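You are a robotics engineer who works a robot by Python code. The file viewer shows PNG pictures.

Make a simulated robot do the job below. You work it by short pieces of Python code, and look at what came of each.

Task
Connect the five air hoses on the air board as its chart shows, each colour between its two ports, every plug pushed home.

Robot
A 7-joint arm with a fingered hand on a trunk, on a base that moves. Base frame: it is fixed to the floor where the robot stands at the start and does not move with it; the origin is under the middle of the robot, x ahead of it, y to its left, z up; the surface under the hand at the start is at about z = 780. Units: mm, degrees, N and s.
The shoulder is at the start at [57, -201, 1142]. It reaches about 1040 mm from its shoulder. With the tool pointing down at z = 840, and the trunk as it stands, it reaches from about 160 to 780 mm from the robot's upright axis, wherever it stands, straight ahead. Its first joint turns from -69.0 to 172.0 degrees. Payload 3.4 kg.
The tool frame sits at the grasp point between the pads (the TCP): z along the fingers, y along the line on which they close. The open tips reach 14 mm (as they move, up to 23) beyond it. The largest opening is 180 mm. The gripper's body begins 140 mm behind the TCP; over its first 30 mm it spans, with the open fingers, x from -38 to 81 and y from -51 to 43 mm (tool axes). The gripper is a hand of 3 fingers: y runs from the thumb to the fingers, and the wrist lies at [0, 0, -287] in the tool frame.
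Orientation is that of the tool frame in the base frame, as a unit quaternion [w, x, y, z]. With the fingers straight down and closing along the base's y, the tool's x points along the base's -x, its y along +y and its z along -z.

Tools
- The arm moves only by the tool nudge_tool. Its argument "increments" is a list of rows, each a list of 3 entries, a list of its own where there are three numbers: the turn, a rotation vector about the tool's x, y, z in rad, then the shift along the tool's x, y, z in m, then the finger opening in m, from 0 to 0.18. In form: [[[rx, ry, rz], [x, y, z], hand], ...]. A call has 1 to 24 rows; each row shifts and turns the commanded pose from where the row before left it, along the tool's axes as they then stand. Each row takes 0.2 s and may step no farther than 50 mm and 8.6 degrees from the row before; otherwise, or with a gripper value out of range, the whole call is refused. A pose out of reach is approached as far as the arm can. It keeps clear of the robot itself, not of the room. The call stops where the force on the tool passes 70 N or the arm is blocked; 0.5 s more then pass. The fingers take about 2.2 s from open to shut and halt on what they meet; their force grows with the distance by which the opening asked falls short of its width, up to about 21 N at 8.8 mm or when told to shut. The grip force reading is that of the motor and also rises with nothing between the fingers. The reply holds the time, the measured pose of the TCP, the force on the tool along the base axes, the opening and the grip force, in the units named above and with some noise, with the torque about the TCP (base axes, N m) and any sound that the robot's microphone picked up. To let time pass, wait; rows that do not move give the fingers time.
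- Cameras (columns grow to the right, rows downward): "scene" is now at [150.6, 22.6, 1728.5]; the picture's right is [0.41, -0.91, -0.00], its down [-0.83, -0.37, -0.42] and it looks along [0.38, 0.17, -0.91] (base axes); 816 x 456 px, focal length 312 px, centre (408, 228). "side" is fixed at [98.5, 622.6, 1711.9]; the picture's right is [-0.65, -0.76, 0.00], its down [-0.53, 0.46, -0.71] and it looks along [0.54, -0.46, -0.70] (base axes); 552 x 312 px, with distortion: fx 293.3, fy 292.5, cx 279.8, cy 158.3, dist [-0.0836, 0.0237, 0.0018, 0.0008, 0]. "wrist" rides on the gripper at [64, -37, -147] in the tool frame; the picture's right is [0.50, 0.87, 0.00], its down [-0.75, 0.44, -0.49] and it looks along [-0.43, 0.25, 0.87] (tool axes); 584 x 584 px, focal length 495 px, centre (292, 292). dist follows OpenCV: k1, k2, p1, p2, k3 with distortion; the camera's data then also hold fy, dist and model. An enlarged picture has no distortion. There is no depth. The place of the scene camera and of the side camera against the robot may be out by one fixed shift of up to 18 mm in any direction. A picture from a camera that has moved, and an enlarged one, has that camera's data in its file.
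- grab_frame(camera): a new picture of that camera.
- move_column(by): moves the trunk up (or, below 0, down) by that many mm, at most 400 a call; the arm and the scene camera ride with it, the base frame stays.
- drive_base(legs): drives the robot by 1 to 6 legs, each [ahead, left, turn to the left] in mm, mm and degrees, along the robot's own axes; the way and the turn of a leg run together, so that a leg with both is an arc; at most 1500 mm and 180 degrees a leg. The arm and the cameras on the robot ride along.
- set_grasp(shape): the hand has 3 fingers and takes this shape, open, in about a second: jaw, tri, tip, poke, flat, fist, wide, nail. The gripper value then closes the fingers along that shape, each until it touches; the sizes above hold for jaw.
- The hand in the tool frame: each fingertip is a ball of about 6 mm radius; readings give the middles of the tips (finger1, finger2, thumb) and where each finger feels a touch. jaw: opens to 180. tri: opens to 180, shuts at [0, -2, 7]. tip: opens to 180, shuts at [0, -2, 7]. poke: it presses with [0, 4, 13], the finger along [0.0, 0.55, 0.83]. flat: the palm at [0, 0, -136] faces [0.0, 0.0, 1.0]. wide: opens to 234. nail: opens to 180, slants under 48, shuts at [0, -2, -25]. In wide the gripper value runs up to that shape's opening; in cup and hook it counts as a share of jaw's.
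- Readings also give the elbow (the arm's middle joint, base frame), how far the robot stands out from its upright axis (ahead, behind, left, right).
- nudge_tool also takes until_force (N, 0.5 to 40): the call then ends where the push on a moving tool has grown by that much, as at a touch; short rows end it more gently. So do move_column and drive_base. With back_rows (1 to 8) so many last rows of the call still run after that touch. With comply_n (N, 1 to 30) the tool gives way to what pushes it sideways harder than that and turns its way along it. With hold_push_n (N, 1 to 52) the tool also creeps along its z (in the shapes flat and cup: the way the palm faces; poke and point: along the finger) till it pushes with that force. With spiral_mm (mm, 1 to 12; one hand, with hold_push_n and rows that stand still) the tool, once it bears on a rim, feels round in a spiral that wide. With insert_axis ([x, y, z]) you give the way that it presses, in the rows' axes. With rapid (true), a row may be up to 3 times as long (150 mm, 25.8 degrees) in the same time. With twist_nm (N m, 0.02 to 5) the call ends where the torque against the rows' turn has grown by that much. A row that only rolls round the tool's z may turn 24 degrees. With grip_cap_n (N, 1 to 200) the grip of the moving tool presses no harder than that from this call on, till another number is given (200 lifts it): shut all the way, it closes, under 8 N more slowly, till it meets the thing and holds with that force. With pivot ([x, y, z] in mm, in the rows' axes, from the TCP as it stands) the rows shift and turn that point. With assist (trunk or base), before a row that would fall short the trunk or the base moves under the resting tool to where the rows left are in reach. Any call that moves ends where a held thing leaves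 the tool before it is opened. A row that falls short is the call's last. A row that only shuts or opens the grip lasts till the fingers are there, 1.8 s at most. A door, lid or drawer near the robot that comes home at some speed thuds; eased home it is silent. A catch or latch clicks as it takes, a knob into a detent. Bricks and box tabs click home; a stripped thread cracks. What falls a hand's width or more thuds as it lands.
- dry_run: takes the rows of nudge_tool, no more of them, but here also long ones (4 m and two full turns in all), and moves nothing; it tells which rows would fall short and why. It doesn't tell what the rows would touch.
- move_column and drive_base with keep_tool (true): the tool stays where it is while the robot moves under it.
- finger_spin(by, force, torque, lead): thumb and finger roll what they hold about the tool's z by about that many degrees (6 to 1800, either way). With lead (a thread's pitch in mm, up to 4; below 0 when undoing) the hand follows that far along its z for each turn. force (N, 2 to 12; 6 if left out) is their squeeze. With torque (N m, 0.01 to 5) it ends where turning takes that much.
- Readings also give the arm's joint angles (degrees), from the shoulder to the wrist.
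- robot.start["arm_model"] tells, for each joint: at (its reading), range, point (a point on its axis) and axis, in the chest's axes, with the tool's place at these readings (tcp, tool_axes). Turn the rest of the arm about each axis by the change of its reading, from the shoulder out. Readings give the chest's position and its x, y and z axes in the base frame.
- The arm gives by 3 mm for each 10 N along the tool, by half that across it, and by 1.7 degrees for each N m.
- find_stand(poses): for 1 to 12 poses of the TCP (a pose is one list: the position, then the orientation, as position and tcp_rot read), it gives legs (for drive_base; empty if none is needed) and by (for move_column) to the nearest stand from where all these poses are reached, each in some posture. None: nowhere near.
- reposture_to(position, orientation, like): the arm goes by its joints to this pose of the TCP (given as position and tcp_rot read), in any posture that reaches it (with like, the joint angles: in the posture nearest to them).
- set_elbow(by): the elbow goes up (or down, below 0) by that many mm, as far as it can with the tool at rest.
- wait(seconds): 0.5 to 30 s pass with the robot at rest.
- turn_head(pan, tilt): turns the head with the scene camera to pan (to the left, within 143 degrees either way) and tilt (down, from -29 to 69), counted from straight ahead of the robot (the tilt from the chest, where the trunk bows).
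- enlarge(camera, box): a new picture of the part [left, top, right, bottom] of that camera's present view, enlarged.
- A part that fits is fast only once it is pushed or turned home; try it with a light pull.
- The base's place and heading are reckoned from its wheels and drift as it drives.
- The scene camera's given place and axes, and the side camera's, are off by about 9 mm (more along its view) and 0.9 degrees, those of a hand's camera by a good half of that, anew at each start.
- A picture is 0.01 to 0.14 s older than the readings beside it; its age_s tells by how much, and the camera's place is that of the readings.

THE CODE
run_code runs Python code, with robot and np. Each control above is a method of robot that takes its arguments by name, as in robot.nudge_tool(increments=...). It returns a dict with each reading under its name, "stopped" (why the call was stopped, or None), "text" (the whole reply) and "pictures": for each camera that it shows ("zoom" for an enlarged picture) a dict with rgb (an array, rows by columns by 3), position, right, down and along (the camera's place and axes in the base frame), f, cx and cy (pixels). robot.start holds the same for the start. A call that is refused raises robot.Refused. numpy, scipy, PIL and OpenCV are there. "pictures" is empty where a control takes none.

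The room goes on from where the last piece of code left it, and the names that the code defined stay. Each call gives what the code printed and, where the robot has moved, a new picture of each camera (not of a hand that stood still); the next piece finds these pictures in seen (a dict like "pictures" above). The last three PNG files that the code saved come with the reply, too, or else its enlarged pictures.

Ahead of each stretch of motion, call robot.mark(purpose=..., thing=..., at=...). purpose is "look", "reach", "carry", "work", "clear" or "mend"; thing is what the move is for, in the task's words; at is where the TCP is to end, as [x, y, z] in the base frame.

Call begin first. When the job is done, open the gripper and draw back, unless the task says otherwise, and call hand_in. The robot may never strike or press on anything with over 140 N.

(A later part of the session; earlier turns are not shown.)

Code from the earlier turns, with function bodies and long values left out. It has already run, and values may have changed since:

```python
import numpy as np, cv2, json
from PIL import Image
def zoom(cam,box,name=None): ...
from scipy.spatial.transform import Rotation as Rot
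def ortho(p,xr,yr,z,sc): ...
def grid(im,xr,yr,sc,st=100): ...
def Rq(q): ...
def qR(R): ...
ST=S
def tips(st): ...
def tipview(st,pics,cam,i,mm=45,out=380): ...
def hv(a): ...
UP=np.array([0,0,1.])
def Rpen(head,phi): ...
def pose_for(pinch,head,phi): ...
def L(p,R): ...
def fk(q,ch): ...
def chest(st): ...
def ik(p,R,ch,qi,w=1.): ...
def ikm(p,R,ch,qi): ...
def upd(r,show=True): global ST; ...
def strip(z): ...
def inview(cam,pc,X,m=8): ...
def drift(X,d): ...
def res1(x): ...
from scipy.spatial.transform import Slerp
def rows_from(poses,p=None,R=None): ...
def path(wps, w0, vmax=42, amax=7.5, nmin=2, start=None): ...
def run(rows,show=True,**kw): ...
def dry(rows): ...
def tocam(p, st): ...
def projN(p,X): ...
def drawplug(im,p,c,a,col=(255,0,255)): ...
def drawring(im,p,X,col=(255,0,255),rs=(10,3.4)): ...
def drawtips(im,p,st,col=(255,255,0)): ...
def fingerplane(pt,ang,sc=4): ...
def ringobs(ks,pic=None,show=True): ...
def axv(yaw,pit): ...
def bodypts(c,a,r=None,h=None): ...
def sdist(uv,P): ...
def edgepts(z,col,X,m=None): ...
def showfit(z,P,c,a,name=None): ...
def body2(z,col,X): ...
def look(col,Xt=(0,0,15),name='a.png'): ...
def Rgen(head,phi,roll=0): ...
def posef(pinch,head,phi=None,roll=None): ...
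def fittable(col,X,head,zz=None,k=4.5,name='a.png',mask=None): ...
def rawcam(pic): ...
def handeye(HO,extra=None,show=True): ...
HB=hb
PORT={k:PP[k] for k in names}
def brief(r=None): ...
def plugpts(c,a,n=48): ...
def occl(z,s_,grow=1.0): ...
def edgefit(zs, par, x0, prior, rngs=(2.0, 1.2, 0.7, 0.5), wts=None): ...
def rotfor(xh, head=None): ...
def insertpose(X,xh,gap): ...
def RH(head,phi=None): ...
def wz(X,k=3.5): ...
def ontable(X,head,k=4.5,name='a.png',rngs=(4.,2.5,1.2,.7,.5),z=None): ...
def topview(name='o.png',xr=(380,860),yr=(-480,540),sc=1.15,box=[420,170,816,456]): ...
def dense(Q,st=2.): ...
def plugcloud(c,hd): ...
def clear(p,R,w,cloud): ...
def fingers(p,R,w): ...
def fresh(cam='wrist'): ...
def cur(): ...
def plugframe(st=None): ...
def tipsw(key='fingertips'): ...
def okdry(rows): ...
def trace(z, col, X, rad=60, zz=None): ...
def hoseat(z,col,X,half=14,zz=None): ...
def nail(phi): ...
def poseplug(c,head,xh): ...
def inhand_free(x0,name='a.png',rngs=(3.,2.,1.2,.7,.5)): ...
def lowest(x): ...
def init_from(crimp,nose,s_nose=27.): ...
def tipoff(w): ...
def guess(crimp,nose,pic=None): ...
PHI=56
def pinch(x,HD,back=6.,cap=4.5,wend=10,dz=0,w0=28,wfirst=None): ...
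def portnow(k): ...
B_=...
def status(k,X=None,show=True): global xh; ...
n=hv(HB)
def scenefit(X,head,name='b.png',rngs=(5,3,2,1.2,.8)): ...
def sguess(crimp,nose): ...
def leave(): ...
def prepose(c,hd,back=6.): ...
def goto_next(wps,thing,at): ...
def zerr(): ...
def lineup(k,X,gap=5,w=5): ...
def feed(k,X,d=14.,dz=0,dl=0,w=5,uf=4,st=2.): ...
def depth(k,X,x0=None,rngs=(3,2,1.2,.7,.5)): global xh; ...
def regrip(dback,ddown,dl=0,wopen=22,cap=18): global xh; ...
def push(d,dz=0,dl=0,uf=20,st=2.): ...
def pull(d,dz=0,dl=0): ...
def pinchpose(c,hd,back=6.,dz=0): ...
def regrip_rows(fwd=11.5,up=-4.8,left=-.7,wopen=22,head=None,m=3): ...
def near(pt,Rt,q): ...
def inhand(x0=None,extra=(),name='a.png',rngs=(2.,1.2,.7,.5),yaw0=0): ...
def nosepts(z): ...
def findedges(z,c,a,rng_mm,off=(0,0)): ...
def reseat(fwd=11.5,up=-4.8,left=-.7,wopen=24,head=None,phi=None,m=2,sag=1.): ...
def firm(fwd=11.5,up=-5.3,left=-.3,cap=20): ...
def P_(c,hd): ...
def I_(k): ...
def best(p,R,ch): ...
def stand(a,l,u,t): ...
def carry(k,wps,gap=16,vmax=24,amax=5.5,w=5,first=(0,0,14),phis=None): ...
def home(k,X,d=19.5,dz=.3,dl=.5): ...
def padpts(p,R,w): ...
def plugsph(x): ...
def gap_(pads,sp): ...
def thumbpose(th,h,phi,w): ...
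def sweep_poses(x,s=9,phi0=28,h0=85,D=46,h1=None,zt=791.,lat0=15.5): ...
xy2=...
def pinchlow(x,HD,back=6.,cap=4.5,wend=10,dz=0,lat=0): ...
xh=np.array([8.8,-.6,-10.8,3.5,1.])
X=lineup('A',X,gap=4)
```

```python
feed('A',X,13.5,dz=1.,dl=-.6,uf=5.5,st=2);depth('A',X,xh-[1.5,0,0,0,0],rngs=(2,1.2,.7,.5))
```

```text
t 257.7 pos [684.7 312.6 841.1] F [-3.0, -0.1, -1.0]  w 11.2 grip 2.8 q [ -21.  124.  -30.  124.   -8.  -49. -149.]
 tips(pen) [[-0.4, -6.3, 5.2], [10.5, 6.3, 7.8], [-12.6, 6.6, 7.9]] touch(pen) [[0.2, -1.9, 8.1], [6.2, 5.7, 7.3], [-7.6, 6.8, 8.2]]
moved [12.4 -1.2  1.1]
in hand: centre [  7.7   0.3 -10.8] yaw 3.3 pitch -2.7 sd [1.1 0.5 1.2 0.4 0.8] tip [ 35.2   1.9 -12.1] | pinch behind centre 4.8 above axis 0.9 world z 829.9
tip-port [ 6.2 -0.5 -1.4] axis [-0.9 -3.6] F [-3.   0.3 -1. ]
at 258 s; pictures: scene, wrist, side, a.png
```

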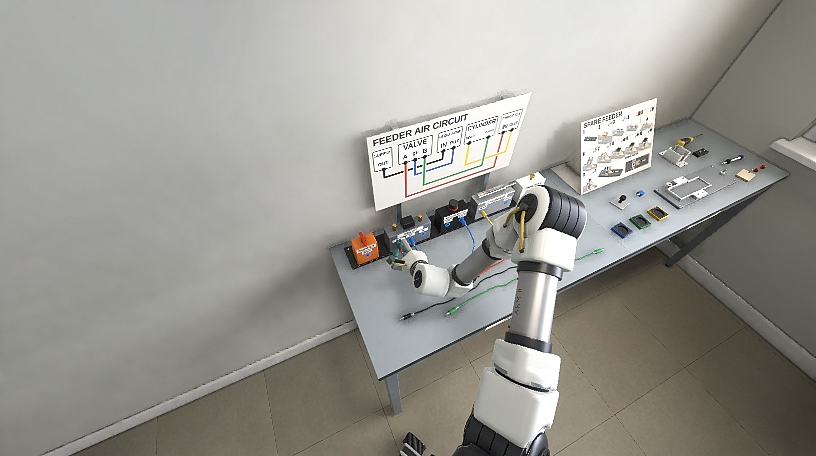

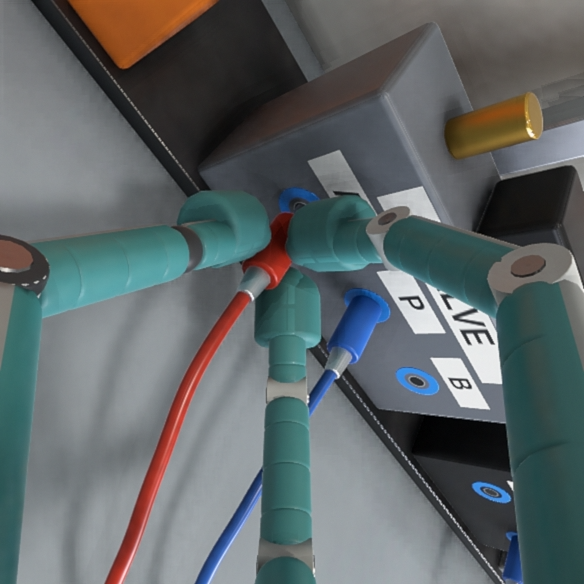

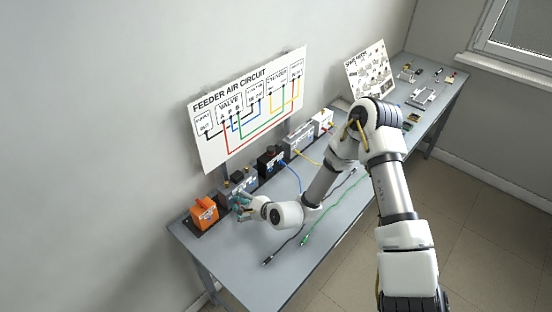

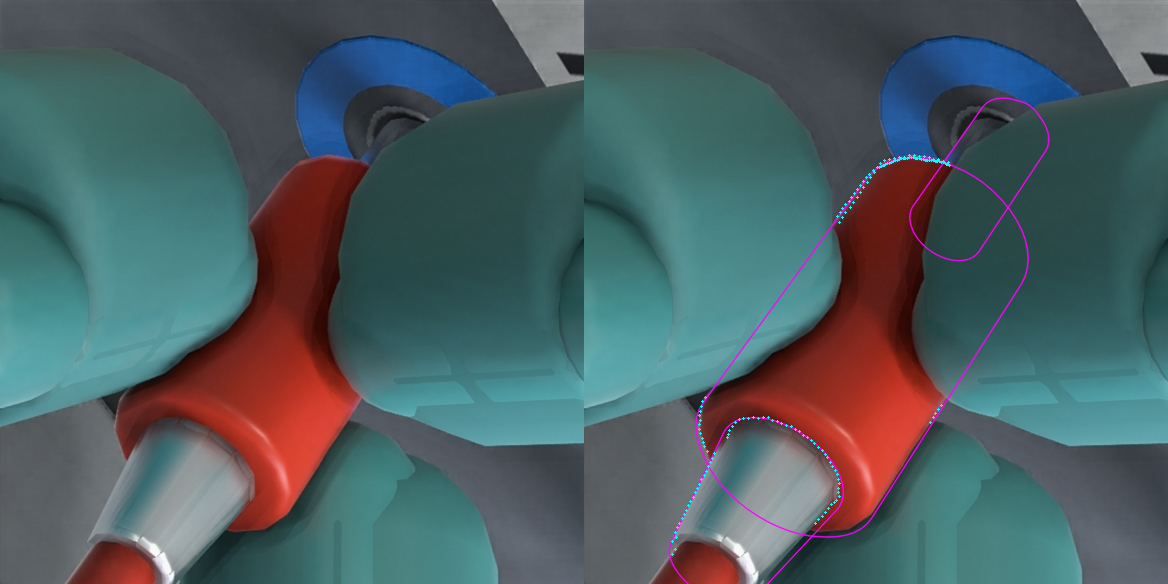

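```python
rows,pg,Rg=reseat(fwd=13,up=-3.3,left=-.2,head=HB-2)
if okdry(rows):
    run(rows,False);brief();print('err',B_.T@(cur()[0]-pg))
    depth('A',X,[12,-.7,-7,2,6])
```

```text
pinch point moves [-5.3  0.3 -9.4]
t 259.7 pos [678.7 312.8 832.5] F [0.4, 0.1, -0.1]  w 23.0 grip 0.1 q [ -22.  122.  -30.  123.  -12.  -50. -149.]
 tips(pen) [[0.2, -17.3, 7.8], [16.1, 9.2, 7.5], [-16.3, 9.3, 7.2]] touch(pen) []
err [ 1.  -1.1  1.1]
in hand: centre [11.8 -1.2 -7.2] yaw 3.9 pitch 6.8 sd [0.6 0.3 0.6 0.4 0.7] tip [39.2  0.7 -4. ] | pinch behind centre 11.3 above axis -3.2 world z 825.3
tip-port [ 5.8 -1.7 -0.9] axis [1.6 7. ] F [ 0.4  0.  -0.1]
at 260 s; pictures: scene, wrist, side, a.png
```

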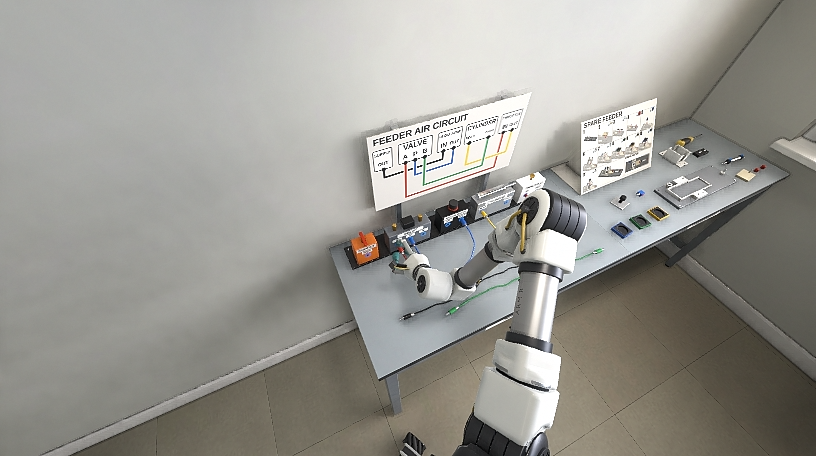

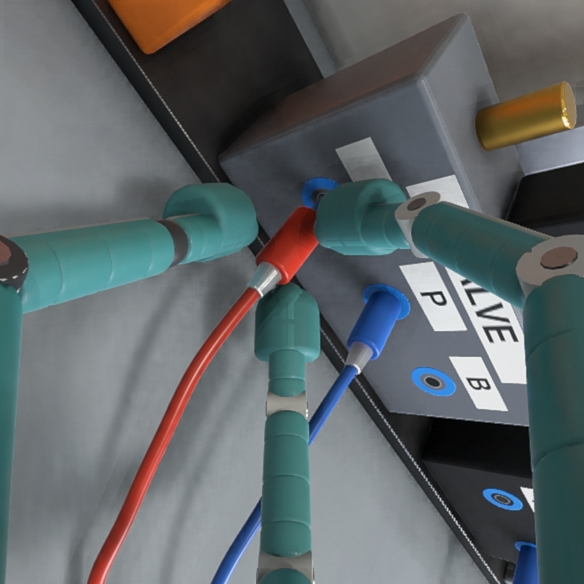

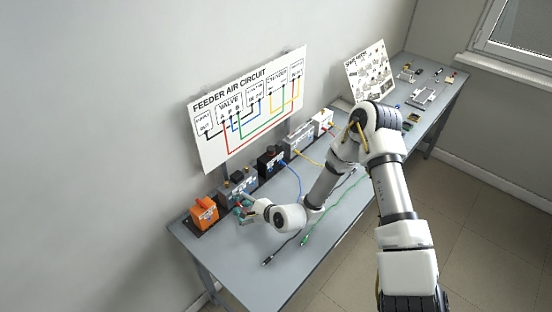

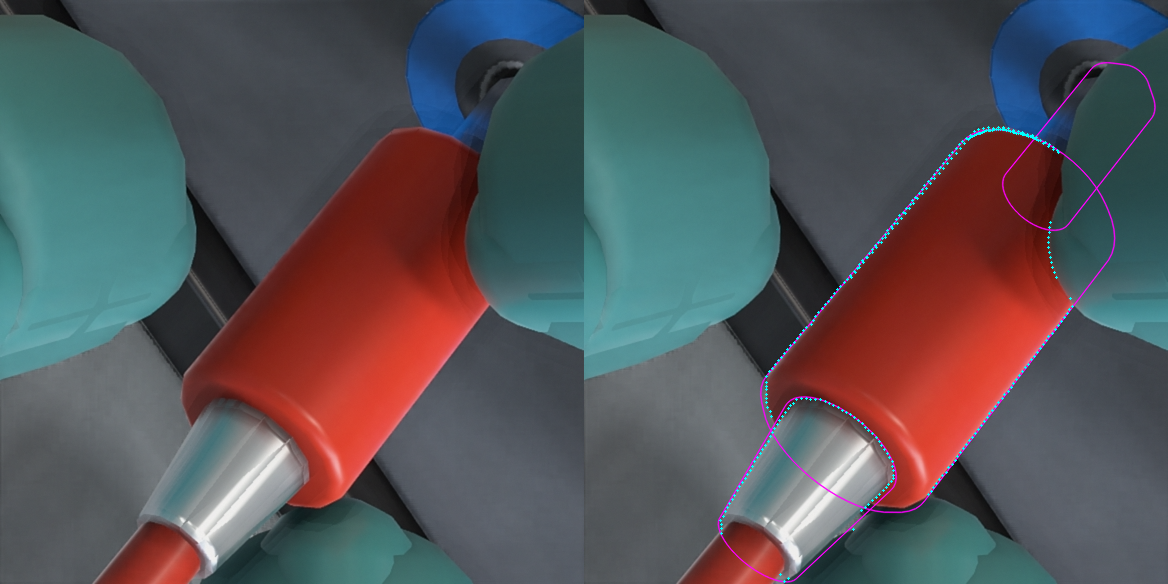

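```python
firm(fwd=12.3,up=-7.,left=-.6);depth('A',X,[11,-.8,-4.5,3,0],rngs=(2,1.2,.7,.5))
if 10<ST['grip_width']<19 and ST['grasp_force']>10:
    print(home('A',X,dz=.5,dl=.5))
    topview(xr=(400,800),yr=(-400,480),sc=1.35,box=[340,180,600,340])
```

```text
shift [-0.5 -0.6 -0.2]
t 261.3 pos [680.2 311.7 834.4] F [0.1, 0.0, 4.5] [-0.34, -0.3, 1.08] w 12.6 grip 19.5 q [ -22.  122.  -31.  123.  -13.  -51. -149.]
 tips(pen) [[0.3, -8.9, 6.0], [10.8, 4.1, 6.4], [-9.5, 5.7, 6.0]] touch(pen) [[0.1, -8.1, 11.1], [8.4, 3.7, 7.2], [-5.9, 5.1, 6.1]]
in hand: centre [11.9 -0.5 -7.5] yaw 1.3 pitch -2.5 sd [1.  0.5 1.  0.6 0.8] tip [39.5  0.1 -8.7] | pinch behind centre 9.5 above axis -0.5 world z 826.6
tip-port [ 6.8 -2.5 -3.8] axis [-1.2 -1.9] F [-0.4 -0.3  1.1]
t 264.0 pos [697.4 317.7 839.4] F [-8.8, 0.7, 15.5]  w 12.0 grip 5.0 q [ -23.  123.  -28.  120.  -11.  -48. -149.]
 tips(pen) [[0.0, -0.4, 1.3], [7.8, -5.1, 4.8], [-5.9, 4.1, 4.0]] touch(pen) [[-0.1, 0.3, 4.7], None, None]
moved [17.4  2.6  7.7]
in hand: centre [ 4.7  4.2 -6.5] yaw 17.2 pitch -5.3 sd [1.5 0.9 1.3 5.3 6.9] tip [30.9 12.3 -9.1] | pinch behind centre 4.1 above axis 3.1 world z 835.2
tip-port [16.2 12.8  3.5] axis [14.7 -4.6] F [-8.6  1.8 15.5]
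False
at 264 s; pictures: scene, wrist, side, a.png, o.png
```

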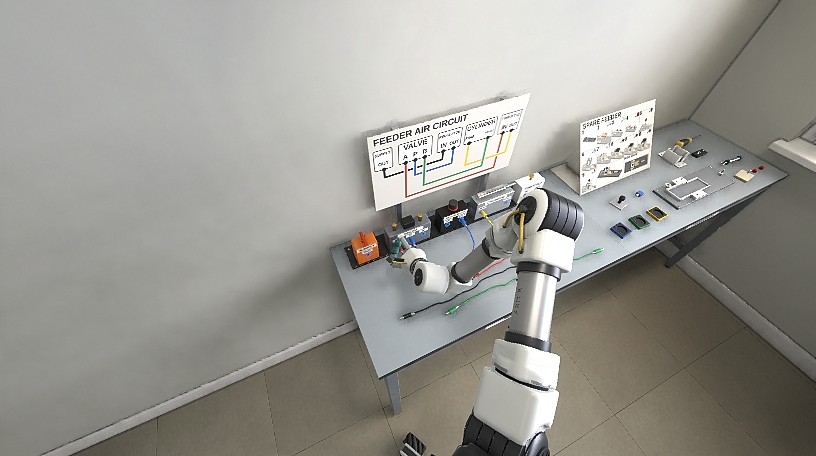

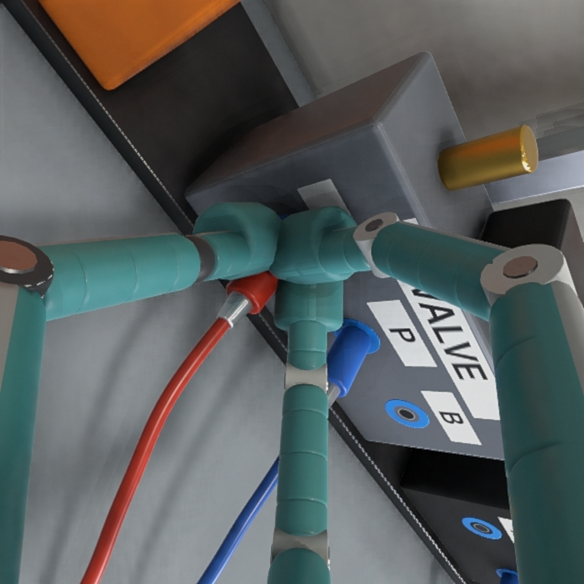

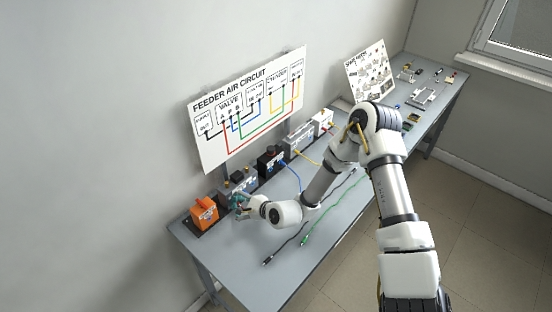

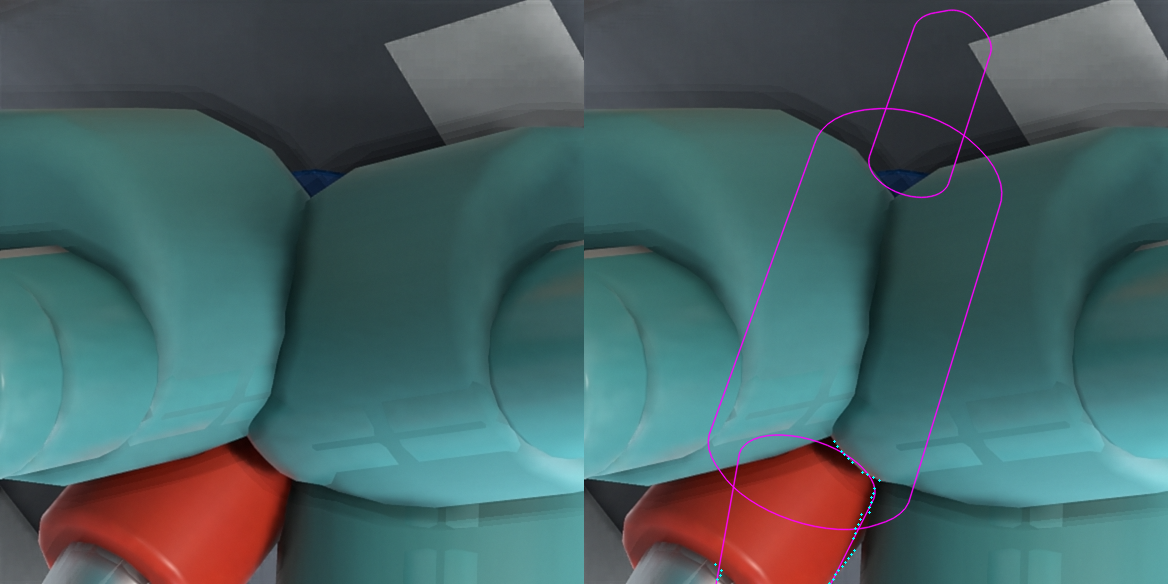

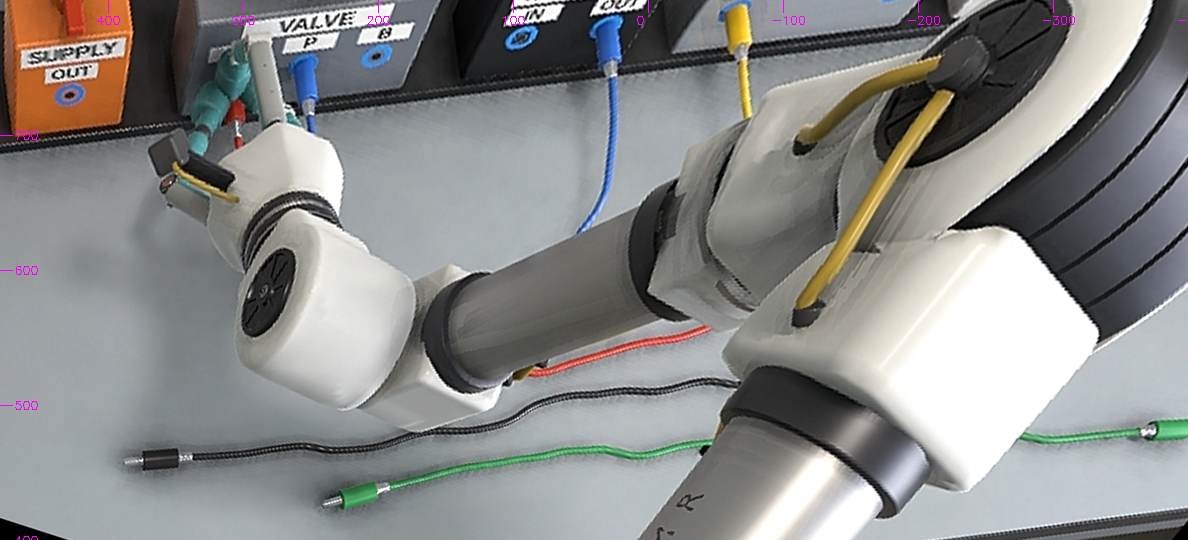

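```python
robot.mark(purpose='mend',thing='red hose plug in VALVE A',at=[684,313,833])
p,R=cur()
run(rows_from([(p+4.5*UP-3.5*n,R,8),(p+5*UP-5*n,R,24),(p+5*UP-9*n,R,25),(p+2*UP-14*n-1.5*B_[:,1],R,25)],p,R),False);brief();print('moved',B_.T@(cur()[0]-p))
pp,F=plugframe();g=F.T@(X+(8-27.6)*n-3*UP-pp);print(g)
depth('A',X,np.r_[g,3,6],rngs=(4,3,2,1.2,.7,.5))
```

```text
t 265.5 pos [686.3 312.  837. ] F [-0.2, -1.0, -0.4]  w 25.8 grip 0.0 q [ -21.  123.  -31.  122.  -12.  -49. -149.]
 tips(pen) [[-0.5, -19.9, 6.9], [16.9, 9.4, 7.3], [-15.9, 10.3, 7.4]] touch(pen) []
moved [-13.2  -2.   -7.6]
[ 8.8  0.7 -7.6]
in hand: centre [11.9  0.2 -9.6] yaw 3.1 pitch 2.8 sd [0.5 0.2 0.5 0.3 0.6] tip [39.4  1.7 -8.3] | pinch behind centre 11.5 above axis -2.1 world z 824.5
tip-port [11.1 -0.1 -3.6] axis [0.9 2.9] F [-0.3 -1.  -0.4]
at 265 s; pictures: scene, wrist, side, a.png
```

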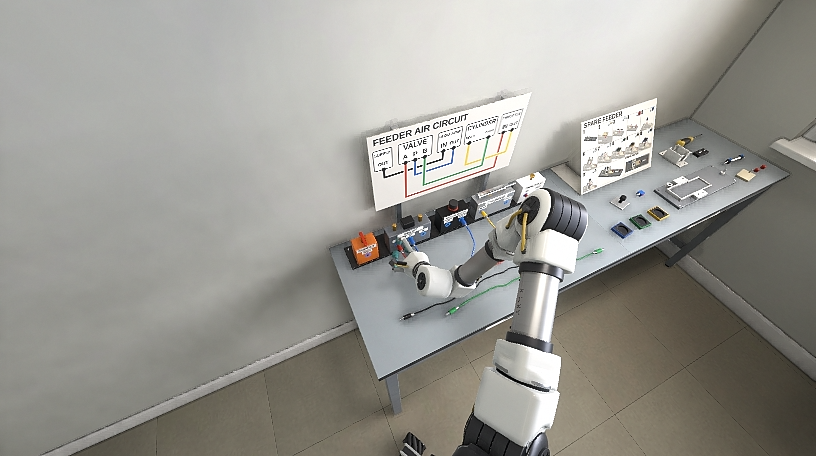

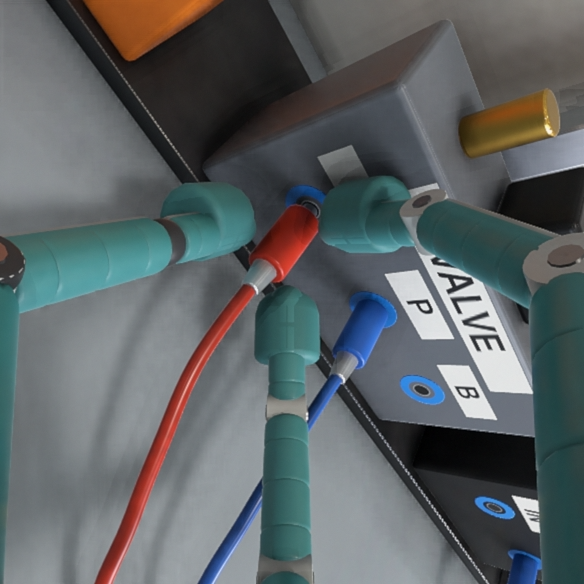

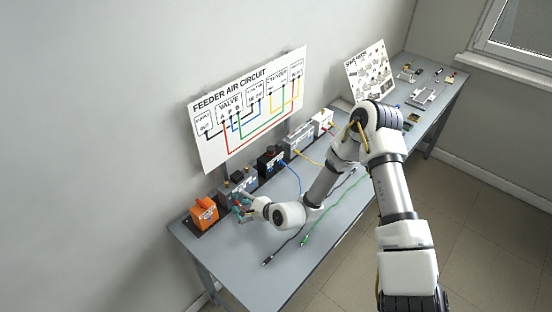

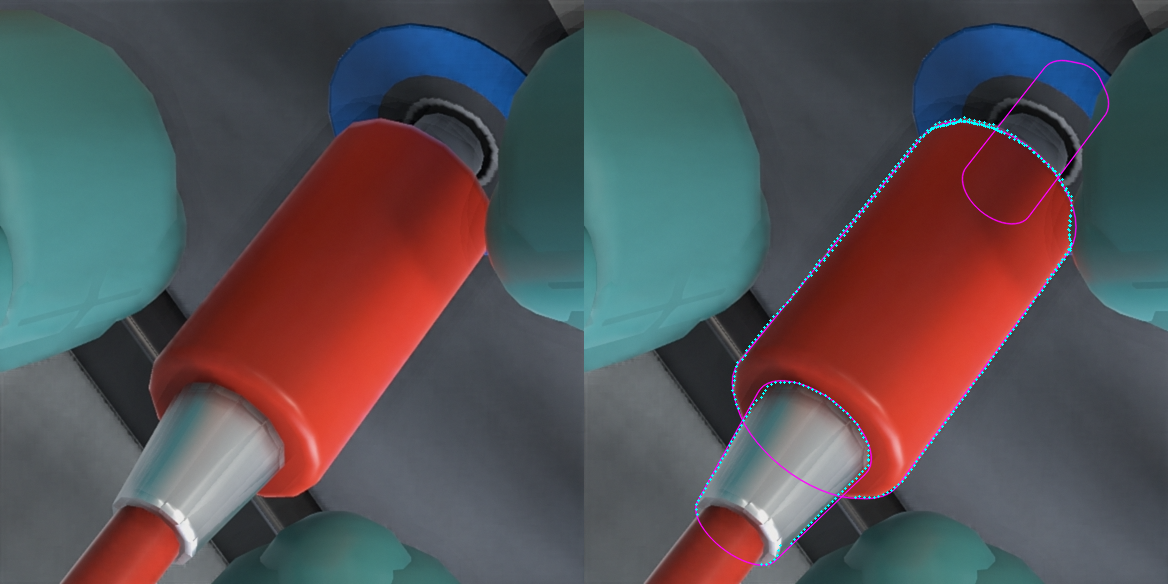

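```python
firm(fwd=12.,up=-4.7,left=-.3);depth('A',X,[11.5,-.6,-4.5,2,0],rngs=(2,1.2,.7,.5))
```

```text
shift [-0.   0.5 -4.9]
t 267.5 pos [685.4 312.1 831.2] F [0.7, -0.2, 1.1] [-0.68, 0.13, 0.93] w 12.9 grip 14.9 q [ -22.  122.  -30.  122.  -13.  -50. -149.]
 tips(pen) [[0.7, -17.6, 6.4], [6.4, 3.2, 6.0], [-6.8, 4.0, 6.9]] touch(pen) [[-1.4, -15.8, 11.2], [4.7, 1.5, 5.2], [-4.4, 2.0, 4.7]]
in hand: centre [11.7 -0.1 -1.7] yaw 4.1 pitch -3.8 sd [0.8 0.4 0.7 0.5 0.6] tip [39.2  1.8 -3.5] | pinch behind centre 8.0 above axis -5.4 world z 828.5
tip-port [11.9 -2.8 -2.6] axis [ 1.8 -3.3] F [-0.7  0.2  0.9]
at 268 s; pictures: scene, wrist, side, a.png
```

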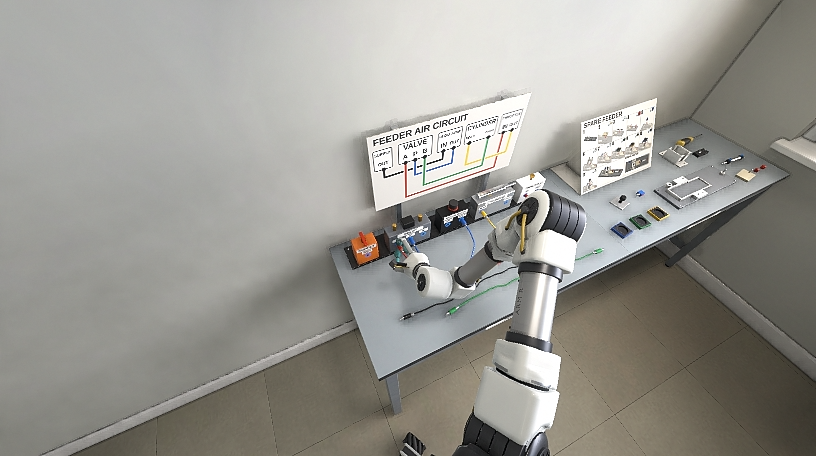

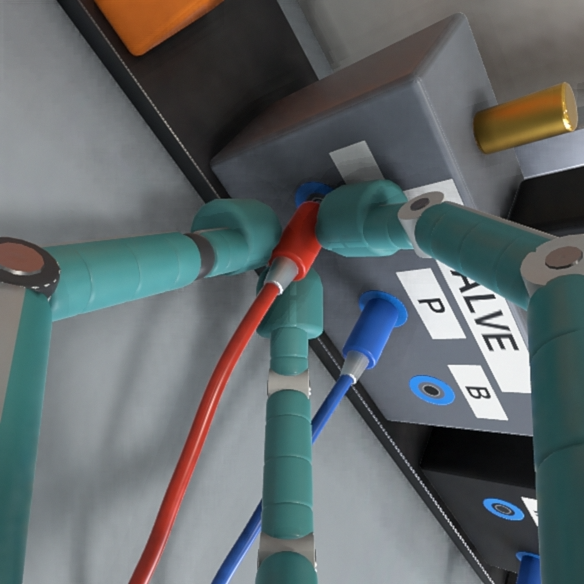

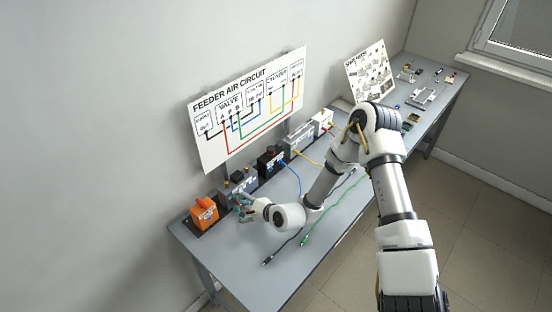

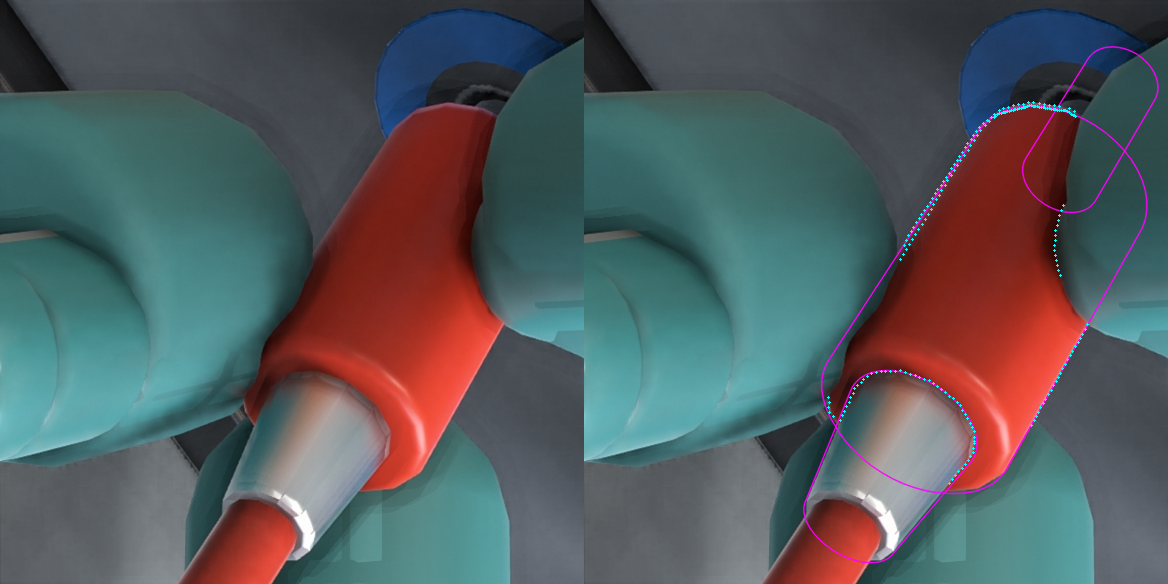

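```python
robot.mark(purpose='work',thing='red hose plug into VALVE A',at=[691,313,832])
print(home('A',X,d=14.5,dz=-.3,dl=.6))
```

```text
t 269.4 pos [689.8 314.9 831.4] F [-21.3, -4.2, 6.9]  w 14.0 grip 20.3 q [ -24.  121.  -28.  120.  -12.  -49. -150.]
 tips(pen) [[2.1, -16.1, 4.9], [5.4, 5.0, 6.3], [-6.8, 4.0, 6.9]] touch(pen) [[-0.7, -15.2, 10.5], [4.1, 2.8, 5.0], [-4.8, 1.6, 5.3]]
moved [3.4 2.3 1. ]
in hand: centre [ 8.3 -0.1 -2.6] yaw -2.6 pitch -0.2 sd [1.3 0.7 1.3 0.8 1.2] tip [35.8 -1.3 -2.7] | pinch behind centre 5.3 above axis -4.8 world z 828.5
tip-port [11.9 -3.4 -0.8] axis [-4.8  0.3] F [-21.7  -1.4   6.9]
False
at 269 s; pictures: scene, wrist, side, a.png
```

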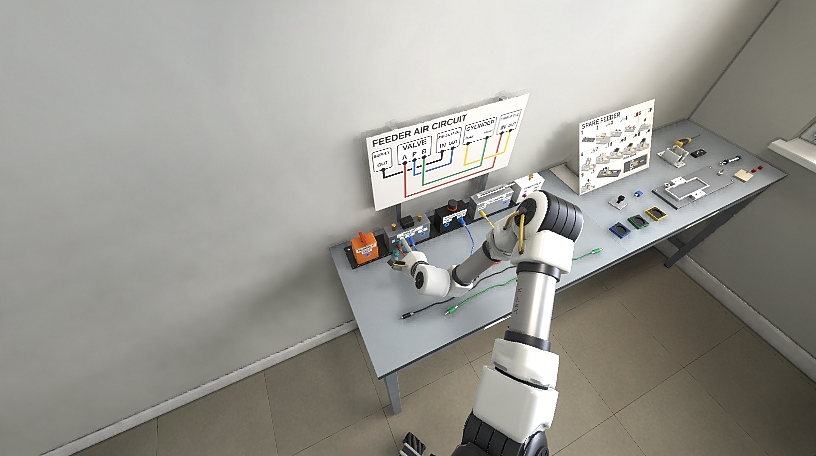

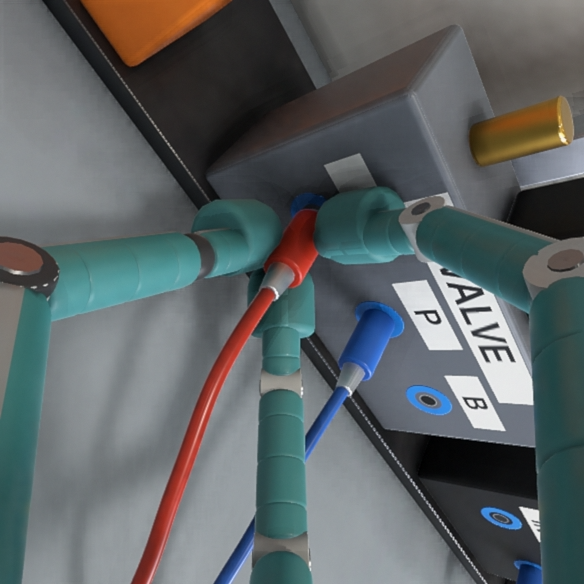

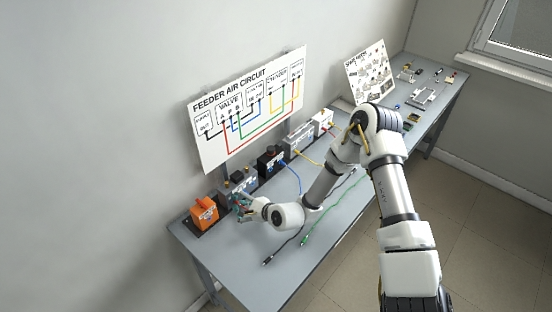

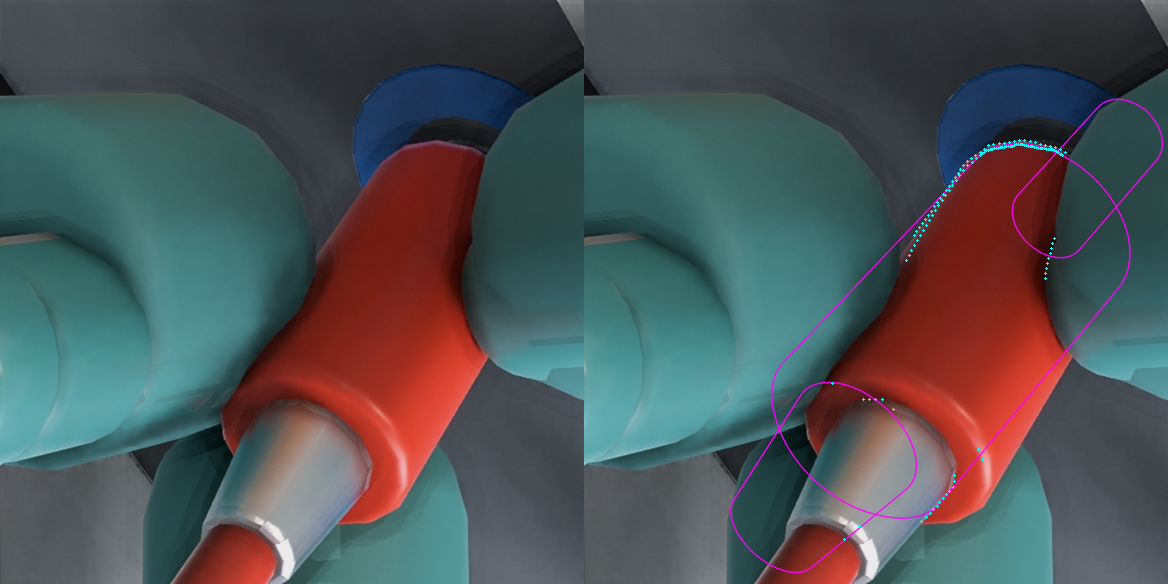

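```python
print(B_.T@np.array(ST['wrist_torque'])*1000,B_.T@np.array(ST['contact_force']))
depth('A',X,[8,-.5,-2.2,4,-3.5],rngs=(2,1.2,.7,.5))
Image.fromarray(zoom('side',[232,188,267,218])['rgb']).save('s.png')
Image.fromarray(zoom('wrist',[270,160,410,300])['rgb']).save('w.png')
```

```text
[  14.  -354.8   40. ] [-21.7  -1.4   6.9]
in hand: centre [ 7.5 -0.3 -0.9] yaw 0.7 pitch -6.1 sd [0.9 0.5 0.9 0.5 0.6] tip [34.9  0.1 -3.8] | pinch behind centre 3.8 above axis -6.9 world z 830.2
tip-port [11.  -2.  -1.9] axis [-1.5 -5.6] F [-21.7  -1.4   6.9]
at 269 s; pictures: a.png, s.png, w.png
```

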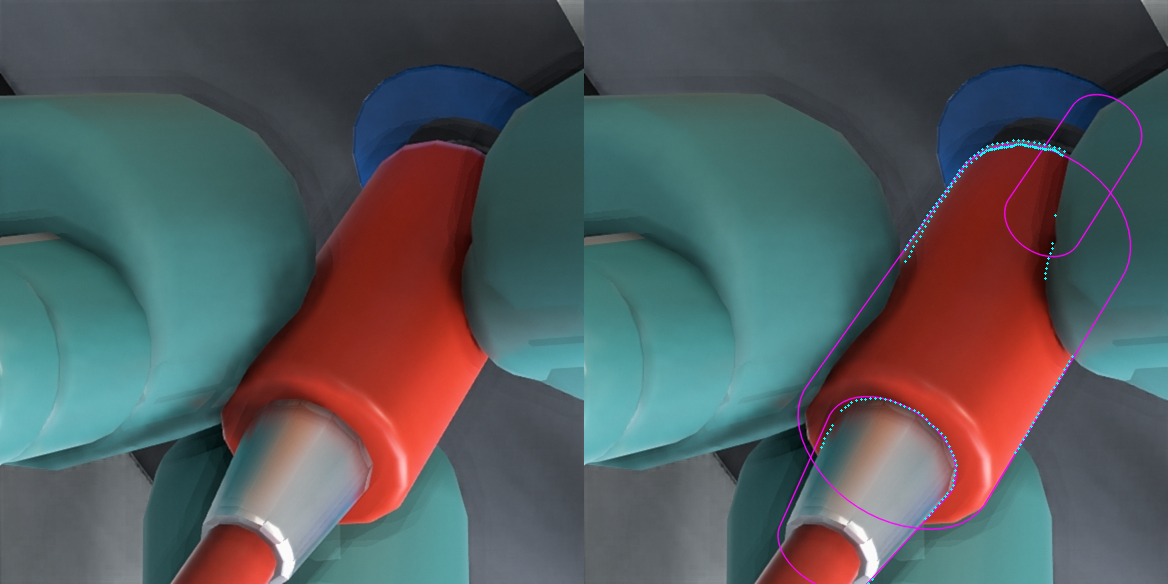

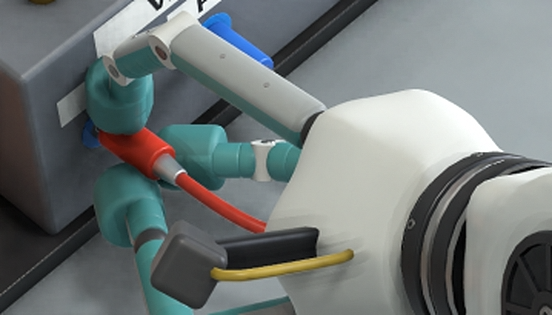

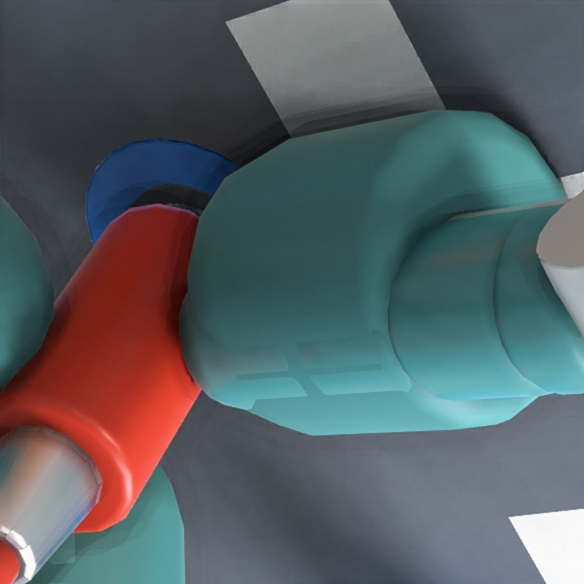

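```python
def tiltpush(deg,d,dz,m=4,uf=14):
    p,R=cur();piv=p+29*n-3*UP;ps=[]
    for i in range(m):
        u=(i+1)/m;Q=Rot.from_rotvec(-np.radians(deg*u)*B_[:,1]).as_matrix();ps.append((piv+Q@(p-piv)+u*(d*n+dz*UP),Q@R,2))
    run(rows_from(ps,p,R),False,until_force=uf);brief();print('moved',B_.T@(cur()[0]-p),B_.T@np.array(ST['wrist_torque'])*1000,B_.T@np.array(ST['contact_force']))
tiltpush(7,2.,1.2)
snap='snap' in ST['text']
depth('A',X,[9,-.5,-3,2,-6],rngs=(3,2,1.2,.7,.5))
```

```text
t 270.8 pos [693.3 316.4 829.3] F [-17.6, 2.2, 6.9]  w 13.1 grip 20.4 q [ -29.  116.  -24.  119.  -19.  -57. -149.]
 tips(pen) [[5.2, -14.3, 4.5], [-1.0, 7.7, 5.6], [-6.4, 3.8, 4.8]] touch(pen) [[2.3, -13.0, 9.4], [0.7, 4.9, 2.8], [-4.3, 2.0, 4.4]]
moved [ 3.7  2.  -1.2] [ -41.6 -317.3   40. ] [-17.2   4.5   6.9]
in hand: centre [-3.   2.4  6.4] yaw -4.8 pitch -6.7 sd [1.5 0.8 1.4 0.9 1.2] tip [24.3  0.1  3.2] | pinch behind centre -5.6 above axis -13.5 world z 835.9
tip-port [3.5 0.6 6.7] axis [-6.7  0.7] F [-17.2   4.5   6.9]
at 271 s; pictures: scene, wrist, side, a.png
```

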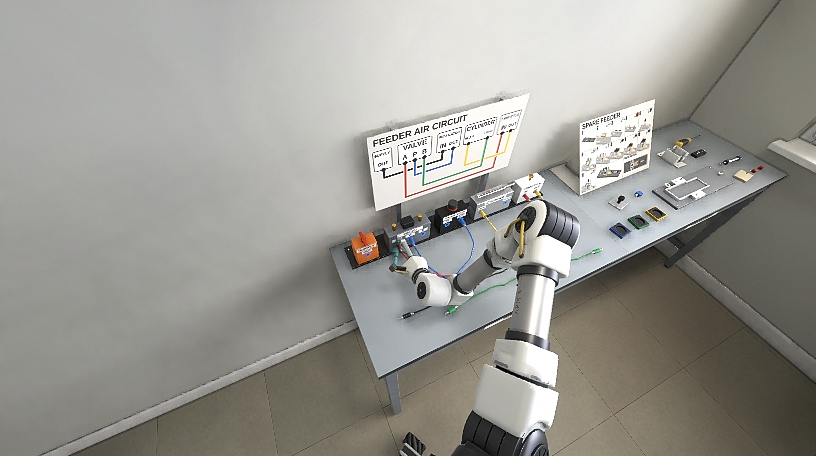

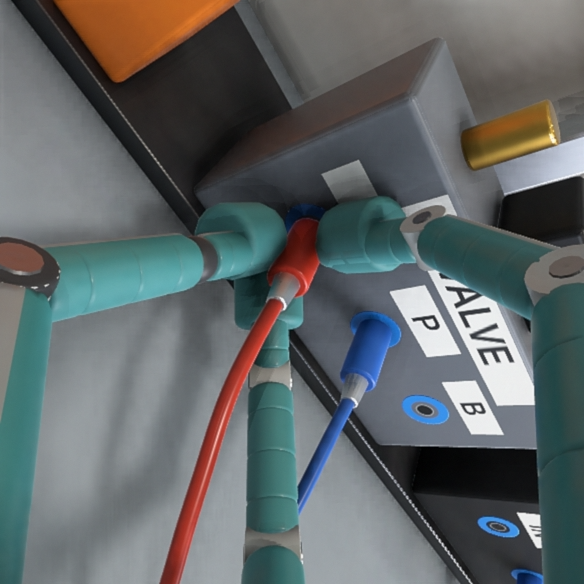

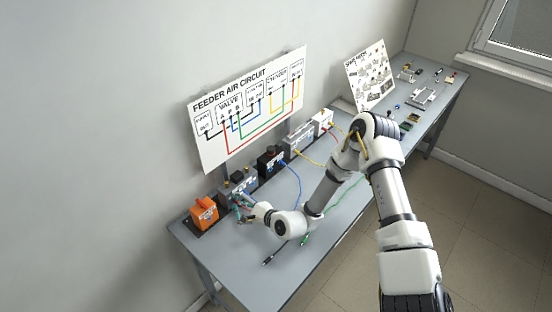

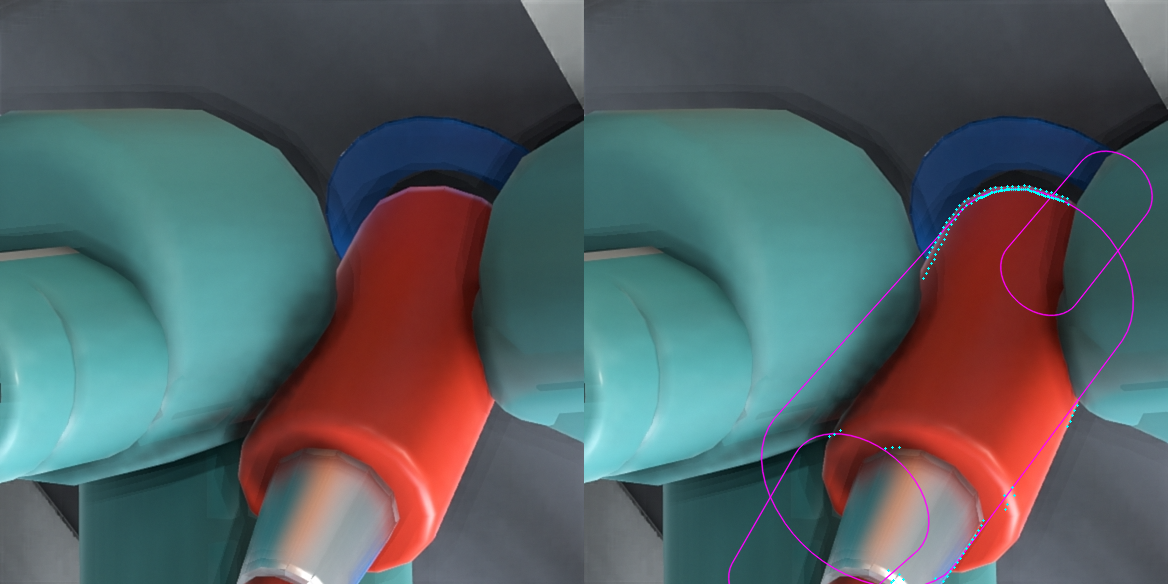

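```python
robot.mark(purpose='mend',thing='red hose plug in VALVE A',at=[686,313,834])
p,R=cur();Rg=RH(HB,PHI+2);L=B_[:,1]
sl=Slerp([0,1],Rot.from_matrix([R,Rg]))
run(rows_from([(p-7*n+1*UP,R,8),(p-8*n+1*UP,R,24),(p-12*n+3*UP-1*L,sl(.5).as_matrix(),24),(p-16*n+5*UP-2*L,Rg,24)],p,R),False);brief();print('moved',B_.T@(cur()[0]-p))
pp,F=plugframe();g=F.T@(X+(11.5-27.6)*n-3*UP-pp);print(g)
depth('A',X,np.r_[g,0,0],rngs=(4,3,2,1.2,.7,.5))
```

```text
t 272.1 pos [686.7 310.3 832.2] F [0.1, 0.3, -0.8]  w 23.8 grip 0.0 q [ -22.  120.  -32.  121.  -18.  -49. -148.]
 tips(pen) [[4.7, -16.5, 4.4], [4.0, 11.0, 5.2], [-11.6, 6.5, 5.0]] touch(pen) [None, [1.7, 5.7, 3.8], [-7.8, 4.1, 4.6]]
moved [-7.  -3.8  1.4]
[11.   2.5 -5.2]
in hand: centre [13.1  1.2 -3.4] yaw 1.2 pitch -3.5 sd [0.7 0.3 0.6 0.4 0.5] tip [40.6  1.8 -5.1] | pinch behind centre 13.3 above axis -7.5 world z 828.4
tip-port [13.5 -0.9 -1.9] axis [ 1.  -1.5] F [ 0.1  0.3 -0.8]
at 272 s; pictures: scene, wrist, side, a.png
```

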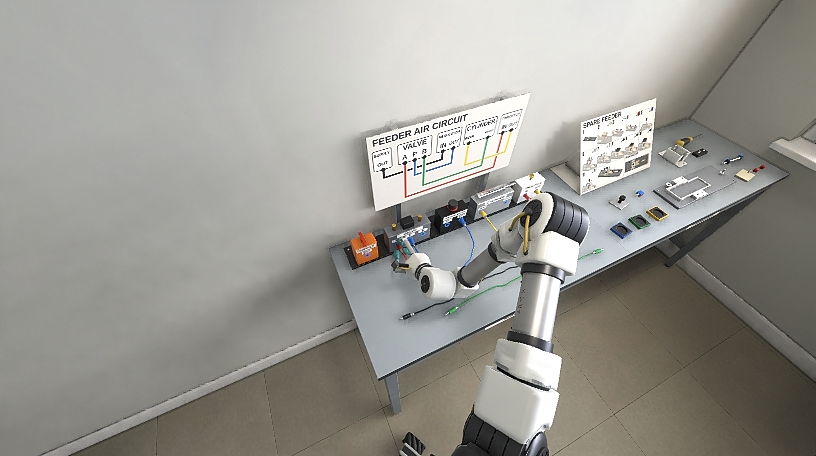

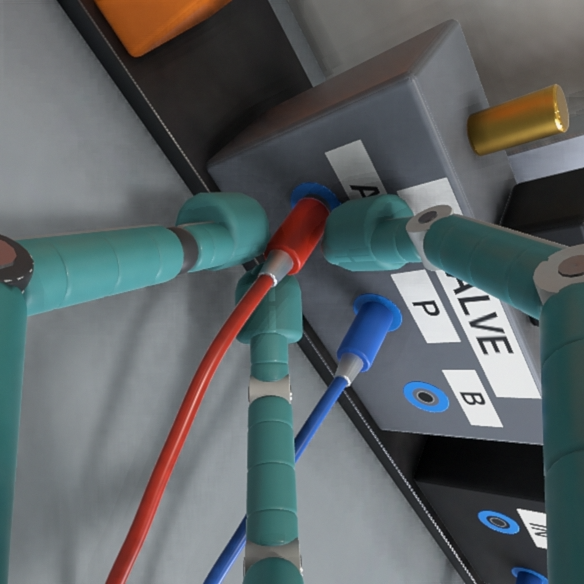

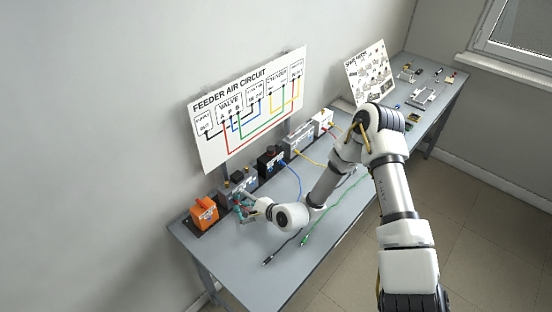

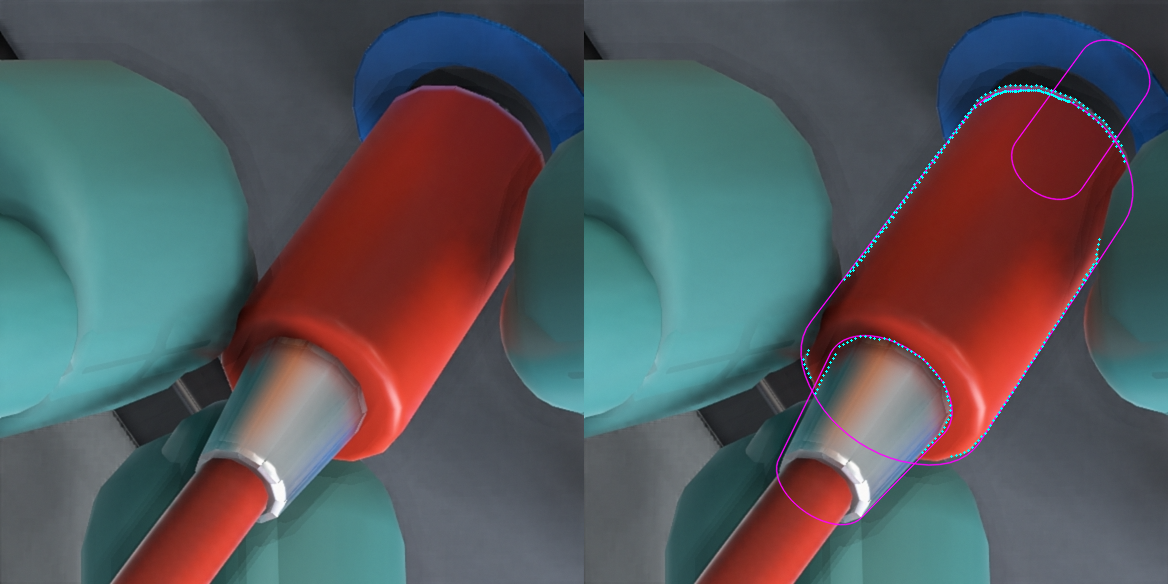

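```python
p,R=cur()
run(rows_from([(p+1*UP+1.2*B_[:,1],R,30),(p+1.5*UP+1.5*B_[:,1],R,30),(p+1.5*UP+1.5*B_[:,1],R,30)],p,R),False);brief()
depth('A',X,[13,0,-5,0,-1],rngs=(3,2,1.2,.7,.5))
Image.fromarray(zoom('wrist',[280,165,420,375])['rgb']).save('w.png')
```

```text
t 272.9 pos [686.8 311.6 833.4] F [-0.2, -0.5, 0.5]  w 30.4 grip 0.0 q [ -22.  121.  -31.  121.  -17.  -50. -148.]
 tips(pen) [[0.1, -21.4, 7.3], [18.8, 10.8, 7.5], [-18.6, 9.6, 7.8]] touch(pen) []
in hand: centre [15.1 -0.6 -7.3] yaw 1.8 pitch -2.6 sd [0.5 0.2 0.5 0.3 0.5] tip [42.7  0.3 -8.6] | pinch behind centre 14.2 above axis -6.1 world z 826.5
tip-port [14.4 -2.3 -3.3] axis [ 1.4 -0.7] F [-0.3 -0.5  0.5]
at 273 s; pictures: scene, wrist, side, a.png, w.png
```

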